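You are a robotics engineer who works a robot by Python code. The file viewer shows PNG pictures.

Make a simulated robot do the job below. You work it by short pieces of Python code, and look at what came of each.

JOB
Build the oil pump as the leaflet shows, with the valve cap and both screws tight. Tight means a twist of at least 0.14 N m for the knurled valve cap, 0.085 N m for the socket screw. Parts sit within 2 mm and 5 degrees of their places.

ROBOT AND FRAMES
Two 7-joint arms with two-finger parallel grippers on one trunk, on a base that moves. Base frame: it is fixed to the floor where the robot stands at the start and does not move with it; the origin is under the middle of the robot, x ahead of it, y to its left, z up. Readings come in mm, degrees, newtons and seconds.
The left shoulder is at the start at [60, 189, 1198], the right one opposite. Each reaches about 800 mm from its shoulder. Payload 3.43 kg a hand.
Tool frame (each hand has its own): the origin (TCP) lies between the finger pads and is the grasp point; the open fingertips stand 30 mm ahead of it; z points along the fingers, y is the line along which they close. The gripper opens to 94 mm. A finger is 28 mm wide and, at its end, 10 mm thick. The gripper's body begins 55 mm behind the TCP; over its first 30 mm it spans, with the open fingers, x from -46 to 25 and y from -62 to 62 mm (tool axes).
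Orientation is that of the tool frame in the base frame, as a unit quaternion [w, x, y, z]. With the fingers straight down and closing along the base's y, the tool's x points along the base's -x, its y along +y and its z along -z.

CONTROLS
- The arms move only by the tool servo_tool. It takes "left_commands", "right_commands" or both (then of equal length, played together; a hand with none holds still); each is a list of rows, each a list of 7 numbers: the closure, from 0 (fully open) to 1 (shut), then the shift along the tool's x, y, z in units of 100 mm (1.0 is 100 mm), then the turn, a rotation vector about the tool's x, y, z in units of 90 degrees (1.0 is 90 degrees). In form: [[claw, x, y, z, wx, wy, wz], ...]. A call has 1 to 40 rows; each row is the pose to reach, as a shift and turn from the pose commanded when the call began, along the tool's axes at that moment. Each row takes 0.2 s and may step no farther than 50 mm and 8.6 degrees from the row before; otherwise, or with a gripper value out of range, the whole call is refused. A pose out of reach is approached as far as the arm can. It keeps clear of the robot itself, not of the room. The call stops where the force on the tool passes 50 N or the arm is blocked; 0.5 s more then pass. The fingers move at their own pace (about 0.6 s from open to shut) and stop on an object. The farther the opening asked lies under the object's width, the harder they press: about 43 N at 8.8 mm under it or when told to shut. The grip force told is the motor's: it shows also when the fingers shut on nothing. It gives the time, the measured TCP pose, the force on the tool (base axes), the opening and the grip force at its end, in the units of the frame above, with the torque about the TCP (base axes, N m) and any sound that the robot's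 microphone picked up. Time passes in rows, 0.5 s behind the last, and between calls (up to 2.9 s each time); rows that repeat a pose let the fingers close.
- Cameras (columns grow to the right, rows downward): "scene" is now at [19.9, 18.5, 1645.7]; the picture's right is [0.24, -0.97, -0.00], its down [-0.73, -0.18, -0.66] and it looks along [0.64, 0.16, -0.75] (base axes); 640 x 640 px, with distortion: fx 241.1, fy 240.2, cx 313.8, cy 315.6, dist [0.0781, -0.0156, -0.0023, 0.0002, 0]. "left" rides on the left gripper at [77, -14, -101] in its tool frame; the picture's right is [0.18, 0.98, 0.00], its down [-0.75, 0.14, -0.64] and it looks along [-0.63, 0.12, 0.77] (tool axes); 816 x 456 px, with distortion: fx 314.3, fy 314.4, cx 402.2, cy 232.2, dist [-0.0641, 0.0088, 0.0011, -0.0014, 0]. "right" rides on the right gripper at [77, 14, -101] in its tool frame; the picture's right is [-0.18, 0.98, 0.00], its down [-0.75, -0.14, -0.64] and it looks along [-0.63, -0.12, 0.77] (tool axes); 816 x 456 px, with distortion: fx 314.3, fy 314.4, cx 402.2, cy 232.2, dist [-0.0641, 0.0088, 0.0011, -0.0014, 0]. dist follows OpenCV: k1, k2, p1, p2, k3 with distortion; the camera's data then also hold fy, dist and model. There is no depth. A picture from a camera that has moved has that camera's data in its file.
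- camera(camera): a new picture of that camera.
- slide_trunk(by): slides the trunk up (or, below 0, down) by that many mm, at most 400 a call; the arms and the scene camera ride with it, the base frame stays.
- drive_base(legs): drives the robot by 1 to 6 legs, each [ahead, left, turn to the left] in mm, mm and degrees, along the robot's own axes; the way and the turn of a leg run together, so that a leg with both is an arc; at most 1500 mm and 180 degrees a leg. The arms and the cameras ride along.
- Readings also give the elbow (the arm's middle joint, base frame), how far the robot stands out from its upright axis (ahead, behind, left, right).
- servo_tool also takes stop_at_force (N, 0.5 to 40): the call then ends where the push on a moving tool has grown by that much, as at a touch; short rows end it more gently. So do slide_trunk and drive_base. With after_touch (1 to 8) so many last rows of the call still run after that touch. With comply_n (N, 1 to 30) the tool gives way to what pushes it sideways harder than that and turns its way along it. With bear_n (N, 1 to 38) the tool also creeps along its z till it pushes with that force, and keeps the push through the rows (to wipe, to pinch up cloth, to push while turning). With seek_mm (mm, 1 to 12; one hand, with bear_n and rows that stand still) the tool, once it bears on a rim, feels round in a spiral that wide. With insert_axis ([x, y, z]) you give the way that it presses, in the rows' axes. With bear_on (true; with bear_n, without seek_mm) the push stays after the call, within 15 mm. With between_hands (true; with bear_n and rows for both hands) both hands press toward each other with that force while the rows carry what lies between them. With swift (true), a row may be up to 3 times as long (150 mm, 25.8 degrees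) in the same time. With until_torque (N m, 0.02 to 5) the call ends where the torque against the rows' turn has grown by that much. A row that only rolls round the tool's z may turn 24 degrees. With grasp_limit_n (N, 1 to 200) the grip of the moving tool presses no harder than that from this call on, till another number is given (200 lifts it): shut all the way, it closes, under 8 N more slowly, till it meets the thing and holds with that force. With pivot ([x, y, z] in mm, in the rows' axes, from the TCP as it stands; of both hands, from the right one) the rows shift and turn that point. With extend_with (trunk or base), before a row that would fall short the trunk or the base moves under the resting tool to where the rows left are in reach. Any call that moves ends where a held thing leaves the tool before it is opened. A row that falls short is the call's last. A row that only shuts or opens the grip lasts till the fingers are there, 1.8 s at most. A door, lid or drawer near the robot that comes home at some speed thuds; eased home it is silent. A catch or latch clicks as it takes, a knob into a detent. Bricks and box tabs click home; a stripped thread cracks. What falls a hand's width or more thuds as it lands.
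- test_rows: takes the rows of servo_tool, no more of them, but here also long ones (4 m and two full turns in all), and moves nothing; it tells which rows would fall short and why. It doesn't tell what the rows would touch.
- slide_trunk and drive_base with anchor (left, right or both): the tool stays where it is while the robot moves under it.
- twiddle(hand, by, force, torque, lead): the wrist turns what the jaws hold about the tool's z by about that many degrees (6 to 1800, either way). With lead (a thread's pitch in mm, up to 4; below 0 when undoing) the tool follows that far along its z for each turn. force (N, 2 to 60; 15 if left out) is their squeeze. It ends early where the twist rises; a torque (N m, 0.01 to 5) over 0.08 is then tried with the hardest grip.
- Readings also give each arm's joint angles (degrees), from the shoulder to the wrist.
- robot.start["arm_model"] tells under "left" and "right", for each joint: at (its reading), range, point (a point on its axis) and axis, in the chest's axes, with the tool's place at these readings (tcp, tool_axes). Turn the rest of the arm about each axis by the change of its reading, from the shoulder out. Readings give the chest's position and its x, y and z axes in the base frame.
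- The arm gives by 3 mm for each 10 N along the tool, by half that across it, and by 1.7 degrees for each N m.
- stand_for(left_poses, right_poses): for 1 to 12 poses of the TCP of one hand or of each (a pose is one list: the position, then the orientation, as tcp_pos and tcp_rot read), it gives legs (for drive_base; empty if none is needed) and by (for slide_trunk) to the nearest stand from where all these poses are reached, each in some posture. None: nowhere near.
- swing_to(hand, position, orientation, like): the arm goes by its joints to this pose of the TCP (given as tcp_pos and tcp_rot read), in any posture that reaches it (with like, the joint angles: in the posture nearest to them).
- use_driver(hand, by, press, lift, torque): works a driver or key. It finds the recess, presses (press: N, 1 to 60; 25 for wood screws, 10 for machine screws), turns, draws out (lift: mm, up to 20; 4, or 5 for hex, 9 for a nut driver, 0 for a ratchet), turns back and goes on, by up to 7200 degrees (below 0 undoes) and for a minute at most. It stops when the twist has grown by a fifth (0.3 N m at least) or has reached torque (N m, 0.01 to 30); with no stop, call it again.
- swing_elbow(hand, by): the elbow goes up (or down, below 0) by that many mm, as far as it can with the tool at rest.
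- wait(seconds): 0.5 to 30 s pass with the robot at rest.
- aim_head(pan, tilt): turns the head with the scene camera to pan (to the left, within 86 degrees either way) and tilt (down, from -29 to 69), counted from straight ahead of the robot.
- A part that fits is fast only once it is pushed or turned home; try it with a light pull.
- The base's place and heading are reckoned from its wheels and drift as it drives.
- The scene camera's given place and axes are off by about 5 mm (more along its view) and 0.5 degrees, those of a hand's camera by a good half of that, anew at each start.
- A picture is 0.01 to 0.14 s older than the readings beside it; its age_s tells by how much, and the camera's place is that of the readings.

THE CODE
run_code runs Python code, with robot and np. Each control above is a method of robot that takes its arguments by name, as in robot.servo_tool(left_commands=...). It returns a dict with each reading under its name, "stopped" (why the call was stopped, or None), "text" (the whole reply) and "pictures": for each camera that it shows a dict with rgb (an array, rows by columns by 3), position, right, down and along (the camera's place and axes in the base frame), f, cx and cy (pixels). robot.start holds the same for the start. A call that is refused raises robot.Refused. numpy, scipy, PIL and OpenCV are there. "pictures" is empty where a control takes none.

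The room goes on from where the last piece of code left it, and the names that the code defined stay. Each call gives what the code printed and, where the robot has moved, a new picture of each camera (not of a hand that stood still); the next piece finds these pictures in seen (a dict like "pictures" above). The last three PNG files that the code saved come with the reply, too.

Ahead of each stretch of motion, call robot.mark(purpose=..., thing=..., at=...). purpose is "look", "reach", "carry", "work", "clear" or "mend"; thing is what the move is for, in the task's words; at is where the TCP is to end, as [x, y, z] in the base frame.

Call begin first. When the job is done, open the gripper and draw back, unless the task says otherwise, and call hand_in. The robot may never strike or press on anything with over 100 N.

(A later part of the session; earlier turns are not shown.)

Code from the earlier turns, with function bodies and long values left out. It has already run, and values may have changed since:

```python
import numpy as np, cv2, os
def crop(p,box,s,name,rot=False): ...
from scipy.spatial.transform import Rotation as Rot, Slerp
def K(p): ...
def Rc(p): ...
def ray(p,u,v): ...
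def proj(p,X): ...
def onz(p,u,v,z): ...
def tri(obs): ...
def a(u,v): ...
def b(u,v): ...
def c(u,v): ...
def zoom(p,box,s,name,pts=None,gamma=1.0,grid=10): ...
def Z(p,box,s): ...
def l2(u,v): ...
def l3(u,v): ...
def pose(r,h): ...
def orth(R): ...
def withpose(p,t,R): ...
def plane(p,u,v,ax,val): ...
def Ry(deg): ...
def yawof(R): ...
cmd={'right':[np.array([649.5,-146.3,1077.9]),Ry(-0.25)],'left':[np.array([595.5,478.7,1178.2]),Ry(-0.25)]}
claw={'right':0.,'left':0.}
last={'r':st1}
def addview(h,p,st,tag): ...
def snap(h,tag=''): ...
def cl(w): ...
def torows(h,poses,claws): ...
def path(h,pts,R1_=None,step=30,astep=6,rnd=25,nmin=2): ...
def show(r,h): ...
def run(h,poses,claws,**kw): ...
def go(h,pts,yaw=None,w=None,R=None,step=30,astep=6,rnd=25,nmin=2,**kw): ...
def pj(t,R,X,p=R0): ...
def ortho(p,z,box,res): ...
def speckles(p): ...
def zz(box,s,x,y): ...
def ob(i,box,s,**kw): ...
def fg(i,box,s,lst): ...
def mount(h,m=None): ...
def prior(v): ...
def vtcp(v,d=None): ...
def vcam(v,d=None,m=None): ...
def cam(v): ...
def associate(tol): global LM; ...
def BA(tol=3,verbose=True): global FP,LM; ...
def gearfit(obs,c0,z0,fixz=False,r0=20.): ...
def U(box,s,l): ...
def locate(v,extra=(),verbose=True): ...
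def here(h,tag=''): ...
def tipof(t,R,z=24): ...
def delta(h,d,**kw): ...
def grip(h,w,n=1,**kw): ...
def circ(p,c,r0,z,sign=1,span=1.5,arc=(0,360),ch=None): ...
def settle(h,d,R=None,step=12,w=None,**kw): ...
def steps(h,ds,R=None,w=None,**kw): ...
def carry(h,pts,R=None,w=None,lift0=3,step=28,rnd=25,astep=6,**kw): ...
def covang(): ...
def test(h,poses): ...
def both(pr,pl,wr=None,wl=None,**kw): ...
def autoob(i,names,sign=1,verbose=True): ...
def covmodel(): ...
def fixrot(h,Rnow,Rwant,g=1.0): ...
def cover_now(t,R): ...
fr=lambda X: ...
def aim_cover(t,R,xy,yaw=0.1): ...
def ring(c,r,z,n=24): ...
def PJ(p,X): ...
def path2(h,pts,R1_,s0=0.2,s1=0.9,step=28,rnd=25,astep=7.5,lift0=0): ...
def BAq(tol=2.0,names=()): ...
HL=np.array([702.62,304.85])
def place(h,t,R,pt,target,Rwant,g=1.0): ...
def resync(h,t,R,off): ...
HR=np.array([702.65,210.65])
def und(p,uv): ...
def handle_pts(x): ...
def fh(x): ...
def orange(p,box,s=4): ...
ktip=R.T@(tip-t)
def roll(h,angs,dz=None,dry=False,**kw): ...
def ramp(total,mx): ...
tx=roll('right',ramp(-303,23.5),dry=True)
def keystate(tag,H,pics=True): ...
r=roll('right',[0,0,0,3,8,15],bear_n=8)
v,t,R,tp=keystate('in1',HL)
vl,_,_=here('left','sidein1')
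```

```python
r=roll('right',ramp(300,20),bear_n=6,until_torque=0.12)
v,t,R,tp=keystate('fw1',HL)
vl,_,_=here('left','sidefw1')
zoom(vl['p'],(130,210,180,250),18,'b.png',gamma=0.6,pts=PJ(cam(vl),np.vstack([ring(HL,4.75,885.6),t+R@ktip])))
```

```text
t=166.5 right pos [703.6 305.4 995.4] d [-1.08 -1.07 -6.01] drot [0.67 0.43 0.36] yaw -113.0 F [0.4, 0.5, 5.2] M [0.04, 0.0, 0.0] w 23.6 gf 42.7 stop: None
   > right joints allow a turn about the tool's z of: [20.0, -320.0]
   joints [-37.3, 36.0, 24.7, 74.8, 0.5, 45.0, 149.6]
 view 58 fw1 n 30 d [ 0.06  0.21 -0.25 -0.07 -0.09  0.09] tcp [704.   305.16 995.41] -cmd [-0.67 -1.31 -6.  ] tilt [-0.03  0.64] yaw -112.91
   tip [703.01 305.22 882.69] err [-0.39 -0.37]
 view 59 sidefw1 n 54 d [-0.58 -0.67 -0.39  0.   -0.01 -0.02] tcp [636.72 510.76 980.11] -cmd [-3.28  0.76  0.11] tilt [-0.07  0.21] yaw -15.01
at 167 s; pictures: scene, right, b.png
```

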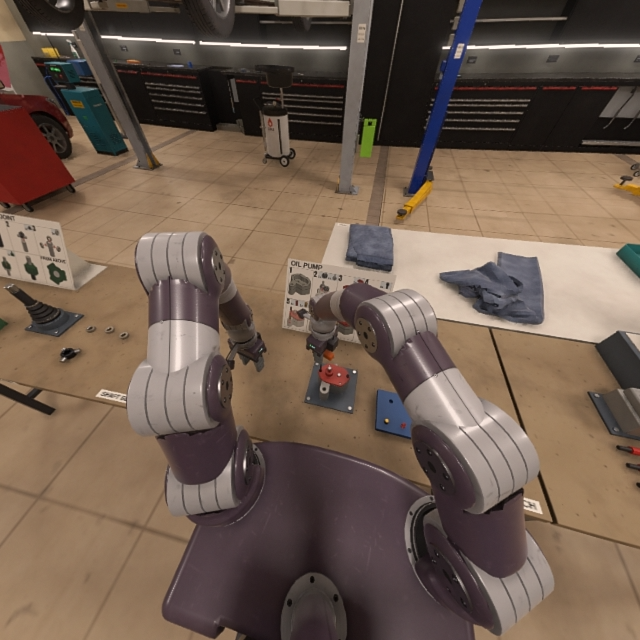

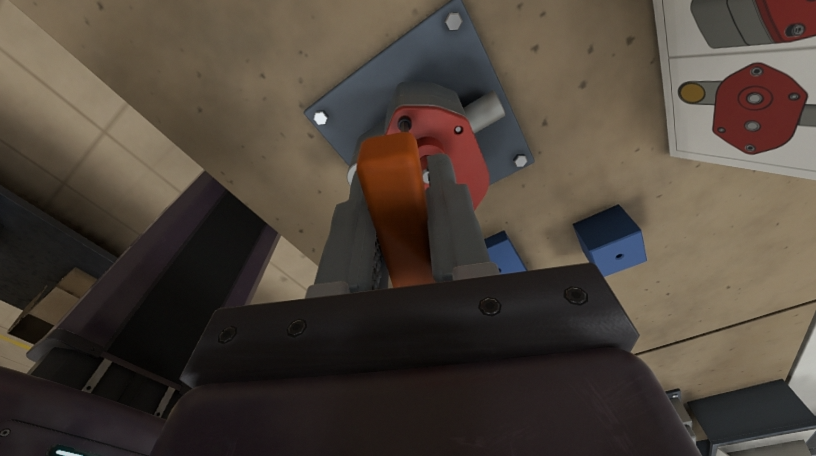

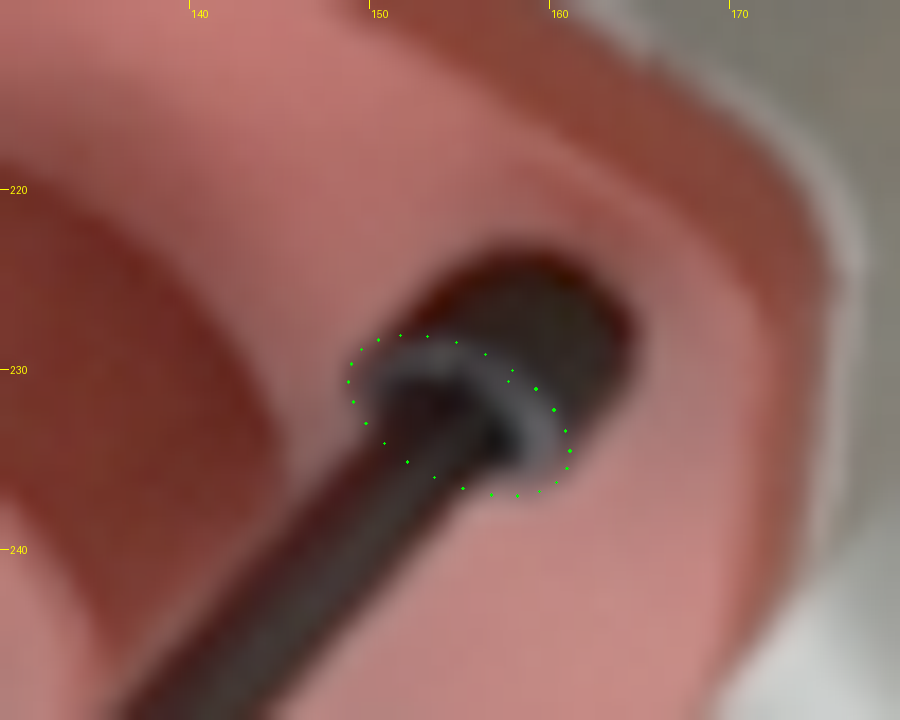

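```python
def back(total=303,lift=7.5):
    a_=[0,-1,-2]+list(np.array(ramp(-(total-2),23.5))-2); return roll('right',a_,dz=[-3,-6.5,-lift]+[-lift]*(len(a_)-3))
def fwd(angs,e=(0,0),**kw):
    h='right'; s=cmd[h][1].T@np.r_[e,0]/100
    rows=[[1.,float(s[0]),float(s[1]),0.,0.,0.,float(a_)/90] for a_ in angs]
    r=robot.servo_tool(right_commands=rows,**kw); last['r']=r
    cmd[h]=[cmd[h][0]+np.r_[e,0],cmd[h][1]@Rot.from_euler('z',angs[-1],degrees=True).as_matrix()]
    if r['stopped']:
        Rm=pose(r,h)[1]; a_=Rot.from_matrix(cmd[h][1].T@Rm).as_rotvec()[2]; cmd[h][1]=cmd[h][1]@Rot.from_euler('z',a_).as_matrix()
    show(r,h); print('   joints',r[h+'_joint angles']); return r
zprev=tp[2]
for k in range(2):
    r=back(); v,t,R,tp=keystate('back',HL); e=HL-tp[:2]
    if r['stopped'] or np.linalg.norm(e)>1.5: break
    r=fwd([0,0,0,3,9]+list(9+np.array(ramp(294,20))),e=0.6*e if np.linalg.norm(e)>0.4 else (0,0),bear_n=7,until_torque=0.12)
    v,t,R,tp=keystate('fw',HL)
    if r['stopped'] or tp[2]>zprev-0.3: break
    zprev=tp[2]
vl,_,_=here('left','sidefw')
zoom(vl['p'],(130,210,180,250),18,'b.png',gamma=0.6,pts=PJ(cam(vl),np.vstack([ring(HL,4.75,tp[2]+2.9)])))
```

```text
t=170.5 right pos [702.7 306.8 999.7] d [-2.02  0.25 -9.21] drot [-0.01  0.1  -0.23] yaw -170.6 F [0.0, -0.6, -0.3] M [-0.01, -0.01, -0.02] w 23.6 gf 43.0 stop: None
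   > right joints allow a turn about the tool's z of: [320.0, -20.0]
   joints [-37.7, 35.5, 24.5, 75.0, -0.3, 45.6, -152.0]
 view 60 back n 43 d [ 0.36 -0.25  0.39  0.09 -0.06  0.11] tcp [ 702.93  305.89 1000.42] -cmd [-1.79 -0.66 -8.49] tilt [-0.5   0.35] yaw -170.45
   tip [702.49 304.75 887.7 ] err [0.13 0.1 ]
t=175.1 right pos [703.1 304.7 993.7] d [ -1.62  -1.85 -15.21] drot [ 0.48 -0.11  0.2 ] yaw -113.2 F [0.1, 0.2, 7.0] M [-0.01, -0.04, -0.01] w 23.6 gf 42.9 stop: None
   > right joints allow a turn about the tool's z of: [20.0, -320.0]
   joints [-37.5, 35.7, 25.1, 75.1, 0.0, 44.2, 150.3]
 view 61 fw n 31 d [-0.15  0.67  0.16 -0.01 -0.02  0.61] tcp [702.94 305.34 994.54] -cmd [ -1.77  -1.2  -14.37] tilt [-0.14  0.14] yaw -112.48
   tip [702.94 305.2  881.82] err [-0.32 -0.35]
t=178.8 right pos [702.8 306.2 998.9] d [ -1.96  -0.43 -17.51] drot [-0.13  0.21  0.23] yaw -170.1 F [0.5, 0.7, 0.5] M [-0.01, 0.02, 0.02] w 23.6 gf 43.5 stop: None
   > right joints allow a turn about the tool's z of: [320.0, -20.0]
   joints [-37.7, 35.7, 24.6, 74.6, -0.4, 45.8, -152.2]
 view 62 back n 40 d [ 0.26  0.05  0.53  0.1  -0.04 -0.09] tcp [703.3  305.89 999.01] -cmd [ -1.46  -0.74 -17.4 ] tilt [-0.65  0.45] yaw -170.21
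   tip [702.67 304.46 886.3 ] err [-0.05  0.39]
t=183.4 right pos [703.8 304.6 993.7] d [ -0.96  -2.03 -22.71] drot [0.51 0.05 0.46] yaw -112.9 F [1.2, 0.8, 6.7] M [-0.04, -0.03, 0.02] w 23.6 gf 43.2 stop: None
   > right joints allow a turn about the tool's z of: [20.0, -320.0]
   joints [-37.5, 35.7, 25.3, 74.8, 0.0, 44.3, 150.0]
 view 63 fw n 31 d [ 0.09  0.22  0.03 -0.   -0.04  0.79] tcp [703.14 305.23 993.73] -cmd [ -1.62  -1.39 -22.68] tilt [-0.11  0.21] yaw -112.06
   tip [702.99 305.15 881.01] err [-0.37 -0.3 ]
 view 64 sidefw n 54 d [-0.42 -0.59 -0.39 -0.   -0.01 -0.02] tcp [636.49 510.85 980.22] -cmd [-3.51  0.85  0.22] tilt [-0.08  0.2 ] yaw -15.01
at 183 s; pictures: scene, b.png
```

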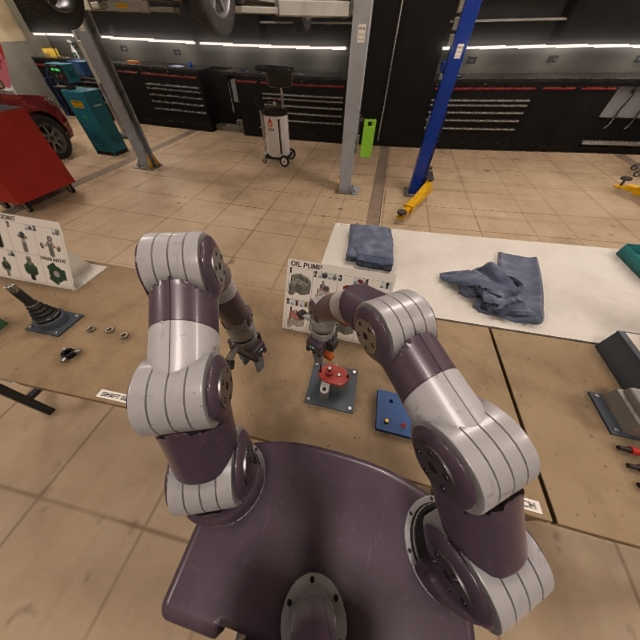

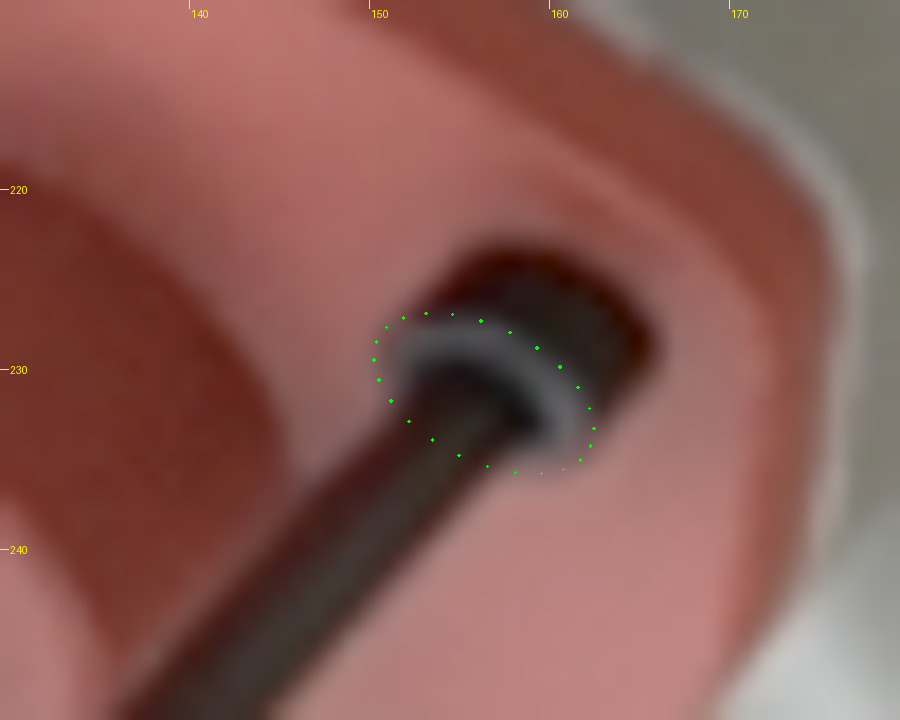

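```python
r=back(); v,t,R,tp=keystate('back',HL); e=HL-tp[:2]
if not r['stopped'] and np.linalg.norm(e)<1.5:
    angs=list(np.cumsum([0,0,0,3,6]+[12]*9+[7.15]*26))
    r=fwd(angs,e=0.6*e if np.linalg.norm(e)>0.4 else (0,0),bear_n=7,until_torque=0.09)
    v,t,R,tp=keystate('fw',HL)
vl,_,_=here('left','sidefw')
zoom(vl['p'],(130,210,180,250),18,'b.png',gamma=0.6,pts=PJ(cam(vl),np.vstack([ring(HL,4.75,tp[2]+2.9),ring(HL,4.9,877.1)])))
```

```text
t=187.4 right pos [705.4 307.1 998.9] d [  0.6    0.4  -25.01] drot [-0.03  0.33  0.12] yaw -170.2 F [0.1, 0.8, 0.2] M [0.02, 0.0, -0.01] w 23.6 gf 43.4 stop: None
   > right joints allow a turn about the tool's z of: [320.0, -20.0]
   joints [-37.6, 35.8, 24.7, 74.4, -0.2, 45.8, -152.4]
 view 65 back n 41 d [-0.58 -0.28 -0.18 -0.01 -0.07 -0.11] tcp [703.62 306.19 998.63] -cmd [ -1.17  -0.51 -25.28] tilt [-0.64  0.52] yaw -170.35
   tip [702.85 304.77 885.92] err [-0.23  0.08]
t=196.0 right pos [705.2 306.7 992.6] d [  0.4   -0.   -31.31] drot [ 0.1   0.6  -0.01] yaw -109.2 F [-0.5, -0.1, 0.7] M [0.03, 0.02, 0.05] w 23.6 gf 43.7 stop: stopped in row 40 (right hand): the torque grew by the amount asked; the commanded pose is now the measured one
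   > right joints allow a turn about the tool's z of: [20.0, -310.0]
   > stopped in row 40 (right hand): the torque grew by the amount asked; the commanded pose is now the measured one
   joints [-37.4, 36.3, 25.0, 74.1, 0.3, 45.3, 146.1]
 view 66 fw n 29 d [-0.99 -0.15  0.49  0.02  0.02 -0.07] tcp [704.57 305.87 992.91] -cmd [ -0.23  -0.83 -31.  ] tilt [-0.42  0.9 ] yaw -109.30
   tip [703.05 305.18 880.2 ] err [-0.43 -0.33]
 view 67 sidefw n 54 d [-0.33 -0.64 -0.49 -0.01  0.02 -0.01] tcp [637.2  511.14 979.86] -cmd [-2.8   1.14 -0.14] tilt [-0.09  0.25] yaw -15.01
at 196 s; pictures: scene, right, b.png
```

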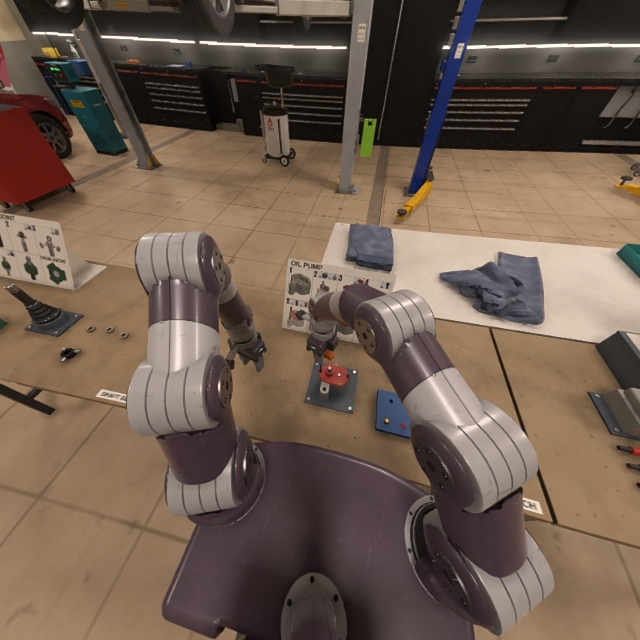

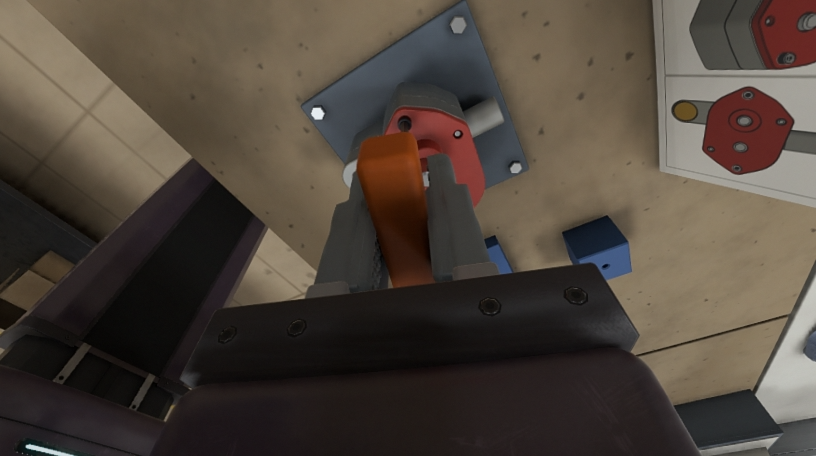

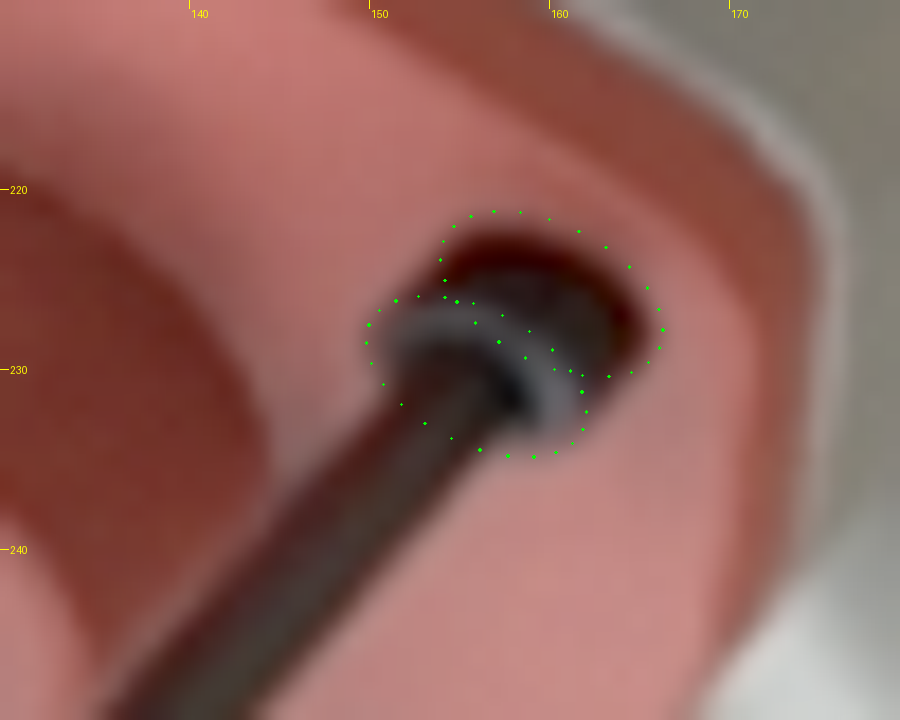

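```python
cmd['right']=[t.copy(),R.copy()]
r=fwd([0,0.7,1.4,2.1,2.8,3.5,4,4,4],bear_n=7,until_torque=0.22)
print(r['text'])
```

```text
t=198.8 right pos [704.9 306.7 992.6] d [ 0.33  0.83 -0.31] drot [ 0.08 -0.17  0.56] yaw -112.7 F [-2.1, 0.3, 7.1] M [-0.03, 0.07, 0.07] w 23.6 gf 42.9 stop: None
   > right joints allow a turn about the tool's z of: [20.0, -320.0]
   joints [-37.4, 36.5, 25.0, 74.0, 0.2, 45.3, 149.7]
time: 198.8
left_tcp_pos: [637.3, 511.3, 980.0]
left_tcp_rot: [-0.002, 0.13, 0.991, -0.001]
left_ft_force: [-0.3, -0.8, 0.2]
left_mean force: [0.09, -0.06, 0.01]
left_moment: [0.04, -0.03, 0.03]
left_grip_width: 42.3
left_grip_force: 0.1
left_joint angles: [19.8, 20.5, 25.4, 114.2, -0.2, 20.0, -34.3]
left_elbow: [520.7, 467.4, 1427.9]
right_tcp_pos: [704.9, 306.7, 992.6]
right_tcp_rot: [-0.001, 0.833, 0.554, -0.007]
right_ft_force: [-2.1, 0.3, 7.1]
right_mean force: [-1.35, -0.55, 6.72]
right_moment: [-0.03, 0.07, 0.07]
right_grip_width: 23.6
right_grip_force: 42.9
right_joint angles: [-37.4, 36.5, 25.0, 74.0, 0.2, 45.3, 149.7]
right_elbow: [533.4, 177.7, 1366.7]
right joints allow a turn about the tool's z of: [20.0, -320.0]
trunk travel left (down, up): [-766.0, 224.0]
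robot x, y, heading: [273.7, 217.4, -0.1]
stands out: [496.0, 243.0, 351.0, 280.0]
chest position: [277.1, 216.0, 1193.1]
chest axes: [[1.0, -0.0061, -0.0008], [0.0061, 1.0, -0.001], [0.0008, 0.001, 1.0]]
head pan, tilt: [13.7, 48.5]
at 199 s; pictures: scene, right
```

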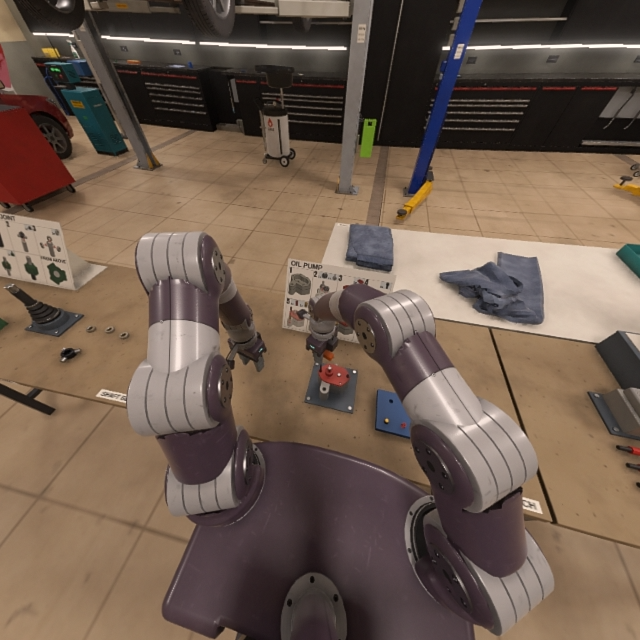

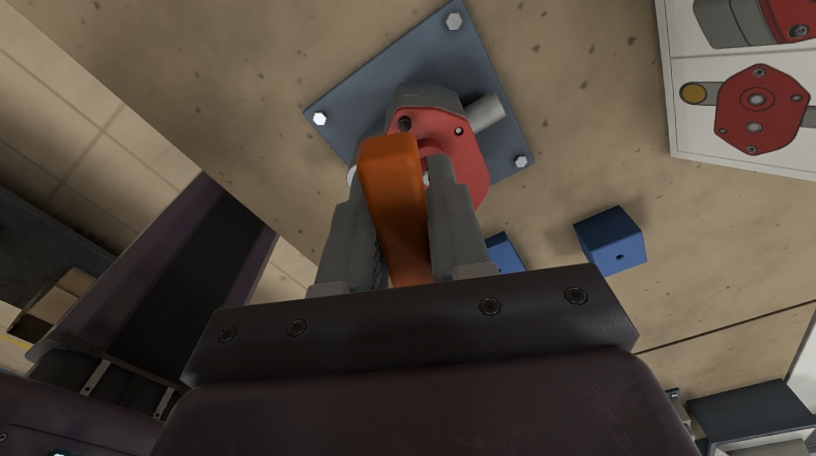

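```python
r=fwd(list(np.arange(1,13)*1.3)+[15.6],bear_n=7,until_torque=0.13)
v,t,R,tp=keystate('tightL',HL)
```

```text
t=201.2 right pos [705.3 306.6 992.6] d [ 0.73  0.73 -0.31] drot [ 0.15  0.   -0.  ] yaw -117.6 F [-1.3, 0.8, -0.2] M [0.01, 0.03, 0.1] w 23.6 gf 43.3 stop: stopped in row 5 (right hand): the torque grew by the amount asked; the commanded pose is now the measured one
   > right joints allow a turn about the tool's z of: [10.0, -320.0]
   > stopped in row 5 (right hand): the torque grew by the amount asked; the commanded pose is now the measured one
   joints [-37.3, 36.4, 25.0, 74.1, 0.4, 45.3, 154.4]
 view 68 tightL n 30 d [-0.88 -0.32  0.3   0.   -0.01 -0.09] tcp [704.54 305.54 992.91] -cmd [-0.03 -0.33 -0.  ] tilt [-0.3  0.9] yaw -117.78
   tip [703.05 305.06 880.19] err [-0.43 -0.21]
at 201 s; pictures: scene, right
```

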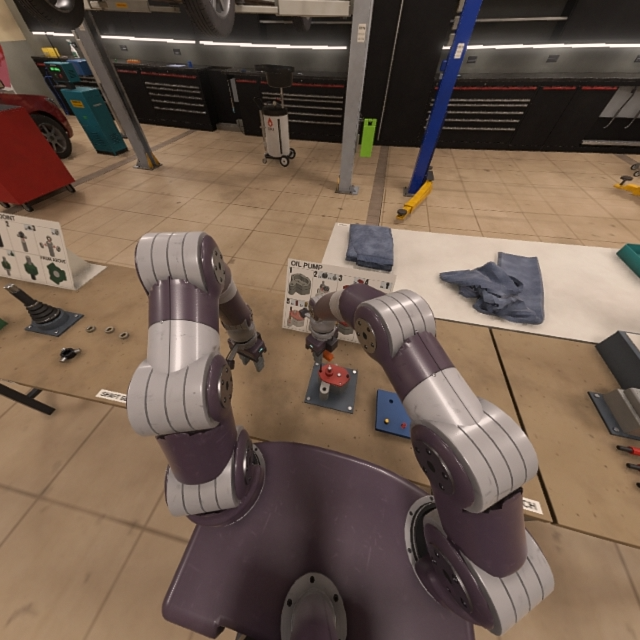

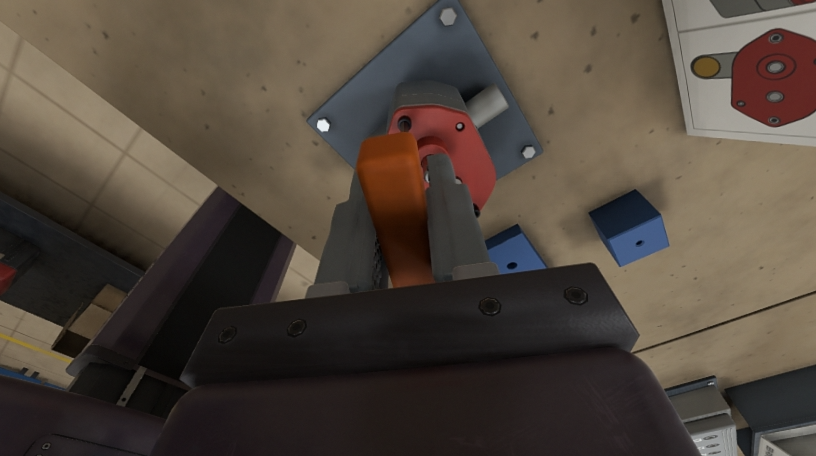

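```python
cmd['right']=[t.copy(),R.copy()]
r=fwd([0.8,1.6,2.4,3,3,3],bear_n=7,until_torque=0.25)
print(r['text'])
```

```text
t=203.4 right pos [705.4 306.6 992.6] d [ 0.86  1.06 -0.31] drot [0.04 0.01 0.11] yaw -120.7 F [-1.5, -0.5, 7.0] M [-0.05, 0.08, 0.12] w 23.6 gf 42.8 stop: None
   > right joints allow a turn about the tool's z of: [10.0, -330.0]
   joints [-37.2, 36.7, 24.9, 73.8, 0.5, 45.5, 157.3]
time: 203.4
left_tcp_pos: [637.3, 511.3, 980.0]
left_tcp_rot: [-0.002, 0.13, 0.991, -0.001]
left_ft_force: [0.3, 0.3, -0.2]
left_mean force: [0.14, -0.38, 0.28]
left_moment: [0.0, 0.01, -0.02]
left_grip_width: 42.3
left_grip_force: 0.0
left_joint angles: [19.8, 20.5, 25.4, 114.2, -0.2, 20.0, -34.3]
left_elbow: [520.1, 466.1, 1426.7]
right_tcp_pos: [705.4, 306.6, 992.6]
right_tcp_rot: [-0.002, 0.869, 0.495, -0.008]
right_ft_force: [-1.5, -0.5, 7.0]
right_mean force: [-2.1, -0.47, 6.51]
right_moment: [-0.05, 0.08, 0.12]
right_grip_width: 23.6
right_grip_force: 42.8
right_joint angles: [-37.2, 36.7, 24.9, 73.8, 0.5, 45.5, 157.3]
right_elbow: [535.8, 176.3, 1365.6]
right joints allow a turn about the tool's z of: [10.0, -330.0]
trunk travel left (down, up): [-766.0, 224.0]
robot x, y, heading: [273.7, 217.4, -0.1]
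stands out: [507.0, 243.0, 351.0, 280.0]
chest position: [276.6, 217.4, 1192.6]
chest axes: [[1.0, -0.0061, -0.0008], [0.0061, 1.0, -0.001], [0.0008, 0.001, 1.0]]
head pan, tilt: [13.7, 48.5]
at 203 s; pictures: scene, right
```

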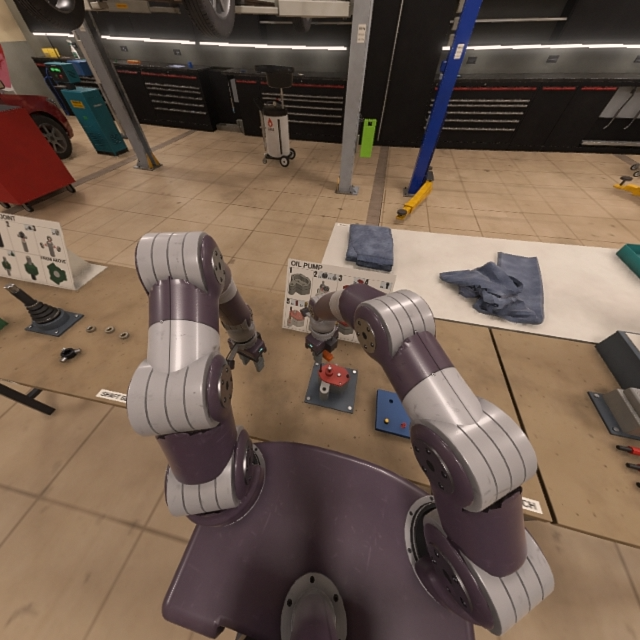

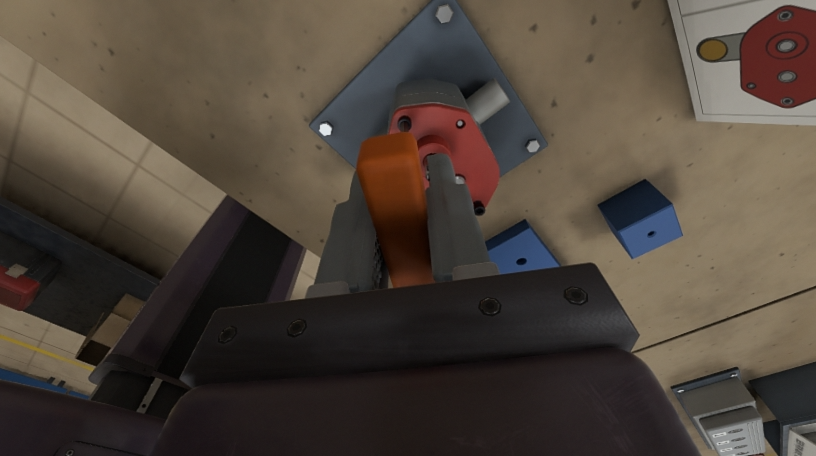

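```python
r=fwd([1.5,3,4.5,6,7,7],e=(-0.8,-0.2),bear_n=7,until_torque=0.25)
ms=[r['right_moment'][2]]
rw=robot.wait(seconds=0.5); last['r']=rw; print(rw['right_moment'],rw['right_ft_force'])
v,t,R,tp=keystate('tightL2',HL)
```

```text
t=205.9 right pos [703.3 304.8 993.8] d [-0.44 -0.54  0.89] drot [ 0.15 -0.59  0.35] yaw -127.4 F [-0.3, -0.7, 6.4] M [-0.01, -0.04, 0.25] w 23.6 gf 43.3 stop: None
   > right joints allow a turn about the tool's z of: [0.0, -330.0]
   joints [-37.4, 36.2, 25.2, 74.3, 0.3, 44.7, 164.3]
[0.01, -0.05, 0.15] [-0.5, 0.2, 6.6]
 view 69 tightL2 n 34 d [ 0.2   0.23 -0.36  0.09  0.08 -0.03] tcp [703.89 305.1  993.17] -cmd [ 0.15 -0.24  0.26] tilt [-0.12  0.53] yaw -127.62
   tip [703.13 304.93 880.45] err [-0.51 -0.08]
at 206 s; pictures: scene, right
```

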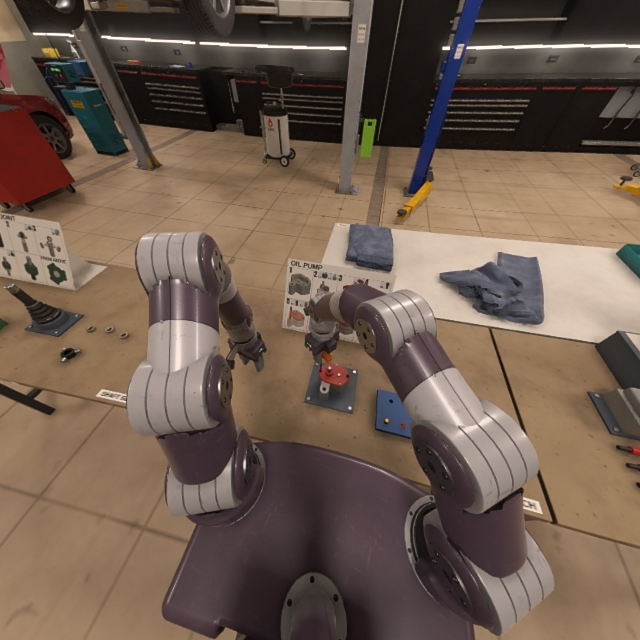

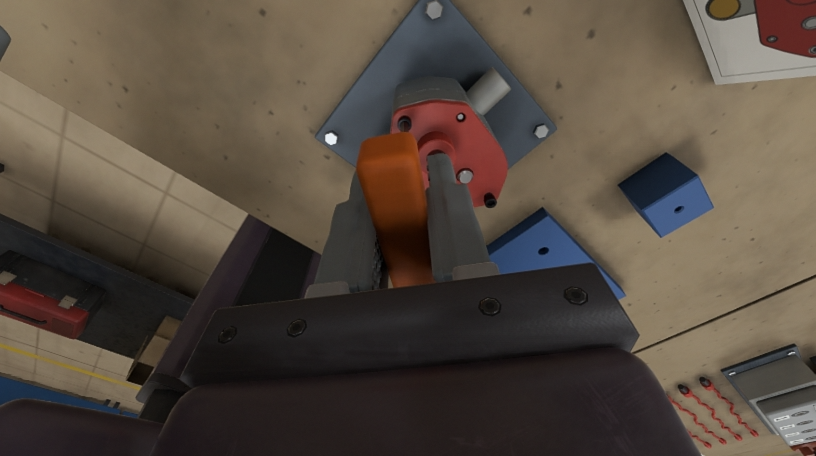

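```python
def rollpath(h,pts,total,pre=(),step=20,rnd=15,mx=23.5,**kw):
    """shift along a path while rolling about the tool's z; pre: first rows (dz up, angle)"""
    c0,Ra=cmd[h]; a0=pre[-1][1] if pre else 0; z0=pre[-1][0] if pre else 0
    angs=list(a0+np.array(ramp(total-a0,mx)))
    cmd[h][0]=c0+[0,0,z0]; ps=path(h,pts,None,step,6,rnd,nmin=len(angs)); cmd[h][0]=c0
    if len(ps)>len(angs): angs=list(a0+(total-a0)*np.arange(1,len(ps)+1)/len(ps))
    P_=[c0+[0,0,z] for z,_ in pre]+[q[0] for q in ps]; A_=[a_ for _,a_ in pre]+angs
    rows=[[claw[h]]+list(map(float,Ra.T@(q-c0)/100))+[0.,0.,float(a_)/90] for q,a_ in zip(P_,A_)]
    r=robot.servo_tool(**{h+'_commands':rows},**kw); last['r']=r
    cmd[h]=[P_[-1],Ra@Rot.from_euler('z',total,degrees=True).as_matrix()]; show(r,h); print('   joints',r[h+'_joint angles']); return r
cmd['right'][0]=np.array([t[0]+1.5,t[1]+0.9,t[2]-1.5-2.0])
robot.mark(purpose="carry",thing="hex key",at=[703,211,1005])
c0=cmd['right'][0]
r=rollpath('right',[[c0[0],c0[1],1038],[704.6,211.6,1038],[704.6,211.6,1012]],-310,pre=[(1.5,-2.5),(5,-3),(9,-3.5)])
v,t,R,tp=keystate('overS2',HR); vl,_,_=here('left','sideS2')
zoom(v['p'],(380,95,430,135),18,'a.png',gamma=0.6,pts=PJ(cam(v),np.vstack([ring(HR,4.75,888),tp])))
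zoom(vl['p'],(25,220,85,275),15,'b.png',gamma=0.6,pts=PJ(cam(vl),np.vstack([ring(HR,4.75,888),tp])))
```

```text
Traceback (most recent call last):
  File "code64", line 15, in <module>
    r=rollpath('right',[[c0[0],c0[1],1038],[704.6,211.6,1038],[704.6,211.6,1012]],-310,pre=[(1.5,-2.5),(5,-3),(9,-3.5)])
  File "code64", line 10, in rollpath
    r=robot.servo_tool(**{h+'_commands':rows},**kw); last['r']=r
Refused: row 4 steps farther than a row can; nothing moved
at 206 s; pictures: scene
```

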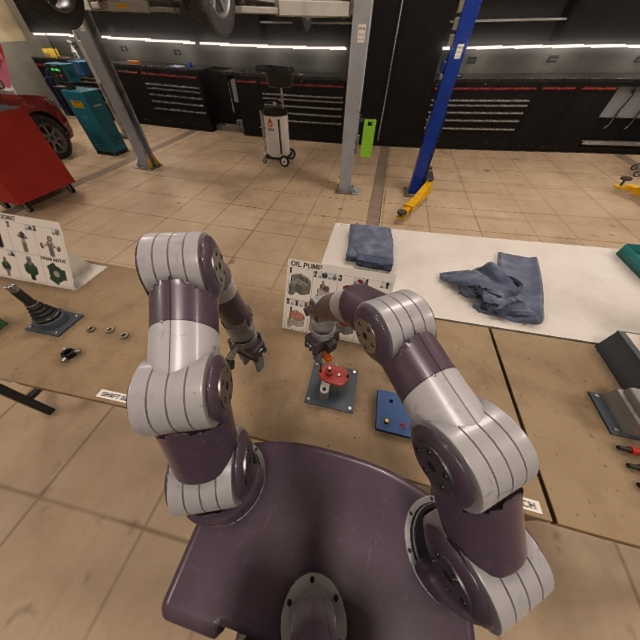

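```python
def rollpath(h,pts,total,pre=(),step=20,rnd=15,mx=23.5,**kw):
    c0,Ra=cmd[h]; a0=pre[-1][1] if pre else 0; z0=pre[-1][0] if pre else 0
    cmd[h][0]=c0+[0,0,z0]; ps=path(h,pts,None,step,6,rnd); cmd[h][0]=c0
    per=np.clip((total-a0)/len(ps),-8.4,8.4); angs=list(a0+per*np.arange(1,len(ps)+1))
    P_=[c0+[0,0,z] for z,_ in pre]+[q[0] for q in ps]; A_=[a_ for _,a_ in pre]+angs
    if abs(total-A_[-1])>0.01:
        more=list(A_[-1]+np.array(ramp(total-A_[-1],mx))); A_+=more; P_+=[P_[-1]]*len(more)
    rows=[[claw[h]]+list(map(float,Ra.T@(q-c0)/100))+[0.,0.,float(a_)/90] for q,a_ in zip(P_,A_)]
    r=robot.servo_tool(**{h+'_commands':rows},**kw); last['r']=r
    cmd[h]=[P_[-1],Ra@Rot.from_euler('z',total,degrees=True).as_matrix()]; show(r,h); print('   joints',r[h+'_joint angles']); return r
c0=cmd['right'][0]
r=rollpath('right',[[c0[0],c0[1],1038],[704.6,211.6,1038],[704.6,211.6,1012]],-310,pre=[(1.5,-2.5),(5,-3),(9,-3.5)],step=16)
v,t,R,tp=keystate('overS2',HR); vl,_,_=here('left','sideS2')
zoom(v['p'],(380,95,430,135),18,'a.png',gamma=0.6,pts=PJ(cam(v),np.vstack([ring(HR,4.75,888),tp])))
zoom(vl['p'],(25,220,85,275),15,'b.png',gamma=0.6,pts=PJ(cam(vl),np.vstack([ring(HR,4.75,888),tp])))
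```

```text
t=212.2 right pos [ 702.9  210.8 1012.3] d [-1.7 -0.8  0.3] drot [-0.06 -0.45 -0.15] yaw -177.9 F [0.8, 0.2, -0.3] M [-0.01, 0.0, 0.02] w 23.6 gf 43.1 stop: None
   > right joints allow a turn about the tool's z of: [320.0, -10.0]
   joints [-27.0, 23.9, 29.6, 87.1, -0.1, 39.9, -155.3]
 view 70 overS2 n 42 d [ 0.33  0.21  0.39 -0.03  0.14 -0.18] tcp [ 702.69  210.47 1012.88] -cmd [-1.91 -1.13  0.88] tilt [-0.39  0.62] yaw -178.09
   tip [701.7  209.51 900.16] err [0.95 1.14]
 view 71 sideS2 n 56 d [-0.35 -0.72 -0.41  0.    0.02 -0.01] tcp [636.94 510.86 979.99] -cmd [-3.06  0.86 -0.01] tilt [-0.07  0.24] yaw -15.01
at 212 s; pictures: scene, right, a.png, b.png
```

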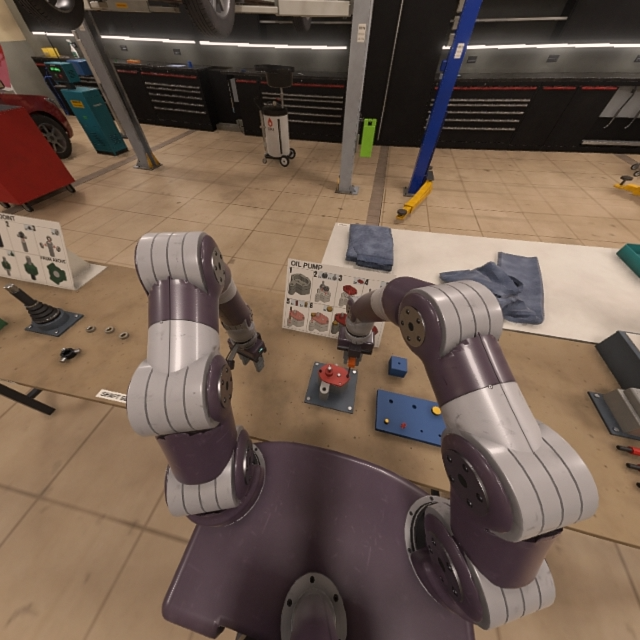

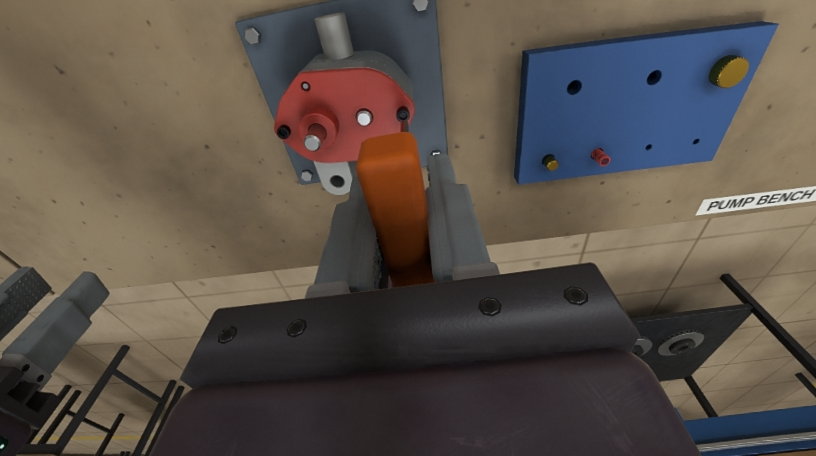

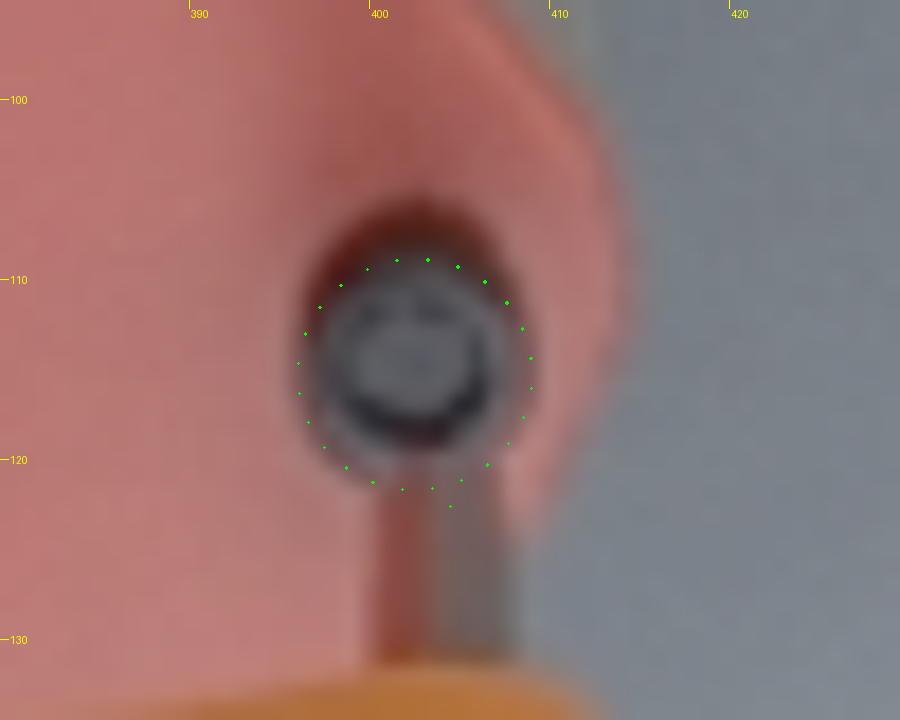

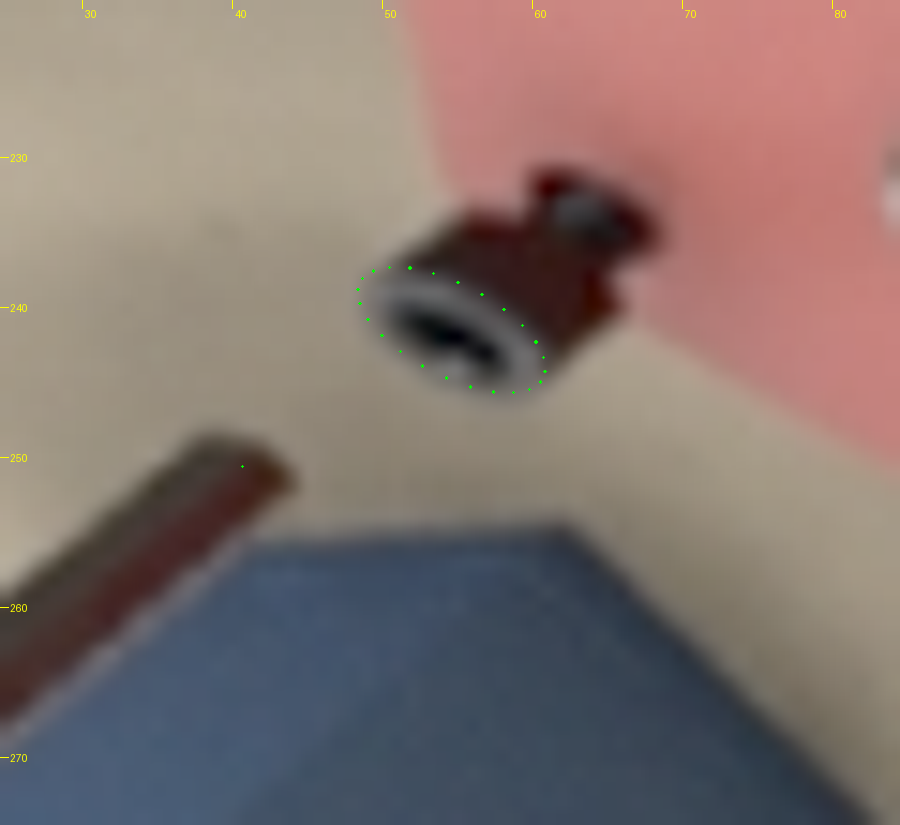

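```python
ktip=np.array([0.2,-0.12,112.7]); HR=np.array([702.9,210.8])
d,Rn=place('right',t,R,ktip,[*HR,890.3],Ry(yawof(R)),g=0.8)
r=settle('right',d,R=Rn,step=8)
v,t,R,tp=keystate('overS2b',HR); e=HR-tp[:2]
zoom(v['p'],(380,95,430,135),18,'a.png',gamma=0.6,pts=PJ(cam(v),np.vstack([ring(HR,4.75,888),tp])))
if np.linalg.norm(e)<1.2:
    robot.mark(purpose="work",thing="second socket screw",at=[703,211,993])
    r=fwd([0,0,0,3,9,16,24]+list(24+np.array(ramp(279,20))),e=0.8*e if np.linalg.norm(e)>0.3 else (0,0),bear_n=7,until_torque=0.14)
    v,t,R,tp=keystate('fw',HR)
    vl,_,_=here('left','sideS2')
    zoom(vl['p'],(25,220,85,275),15,'b.png',gamma=0.6,pts=PJ(cam(vl),np.vstack([ring(HR,4.75,887.1)])))
```

```text
t=213.2 right pos [ 702.6  210.9 1004. ] d [-2.26 -1.06  1.88] drot [-0.02 -0.41  0.07] yaw -177.7 F [0.1, 0.3, -1.6] M [0.01, -0.02, 0.03] w 23.6 gf 43.2 stop: None
   > right joints allow a turn about the tool's z of: [320.0, -10.0]
 view 72 overS2b n 38 d [ 0.01  0.36 -0.34  0.2   0.08  0.02] tcp [ 702.65  209.81 1003.34] -cmd [-2.21 -2.15  1.21] tilt [0.21 0.04] yaw -177.75
   tip [702.76 210.36 890.64] err [0.14 0.44]
t=218.2 right pos [704.6 211.2 997.1] d [-0.37 -1.11 -5.02] drot [-0.34 -0.06  0.12] yaw -120.7 F [-0.5, -0.1, 7.2] M [-0.1, 0.1, 0.03] w 23.6 gf 42.6 stop: None
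   > right joints allow a turn about the tool's z of: [20.0, -320.0]
   joints [-27.1, 26.2, 30.0, 86.4, -0.2, 37.8, 147.7]
 view 73 fw n 29 d [-0.55  0.86  0.11 -0.05 -0.27 -0.02] tcp [703.36 211.71 997.18] -cmd [-1.61 -0.6  -4.95] tilt [-0.37  0.05] yaw -120.69
   tip [703.26 211.21 884.48] err [-0.36 -0.41]
 view 74 sideS2 n 57 d [-0.62 -0.55 -0.35 -0.   -0.   -0.02] tcp [636.38 510.79 980.25] -cmd [-3.62  0.79  0.25] tilt [-0.07  0.21] yaw -15.01
at 218 s; pictures: scene, right, a.png, b.png
```

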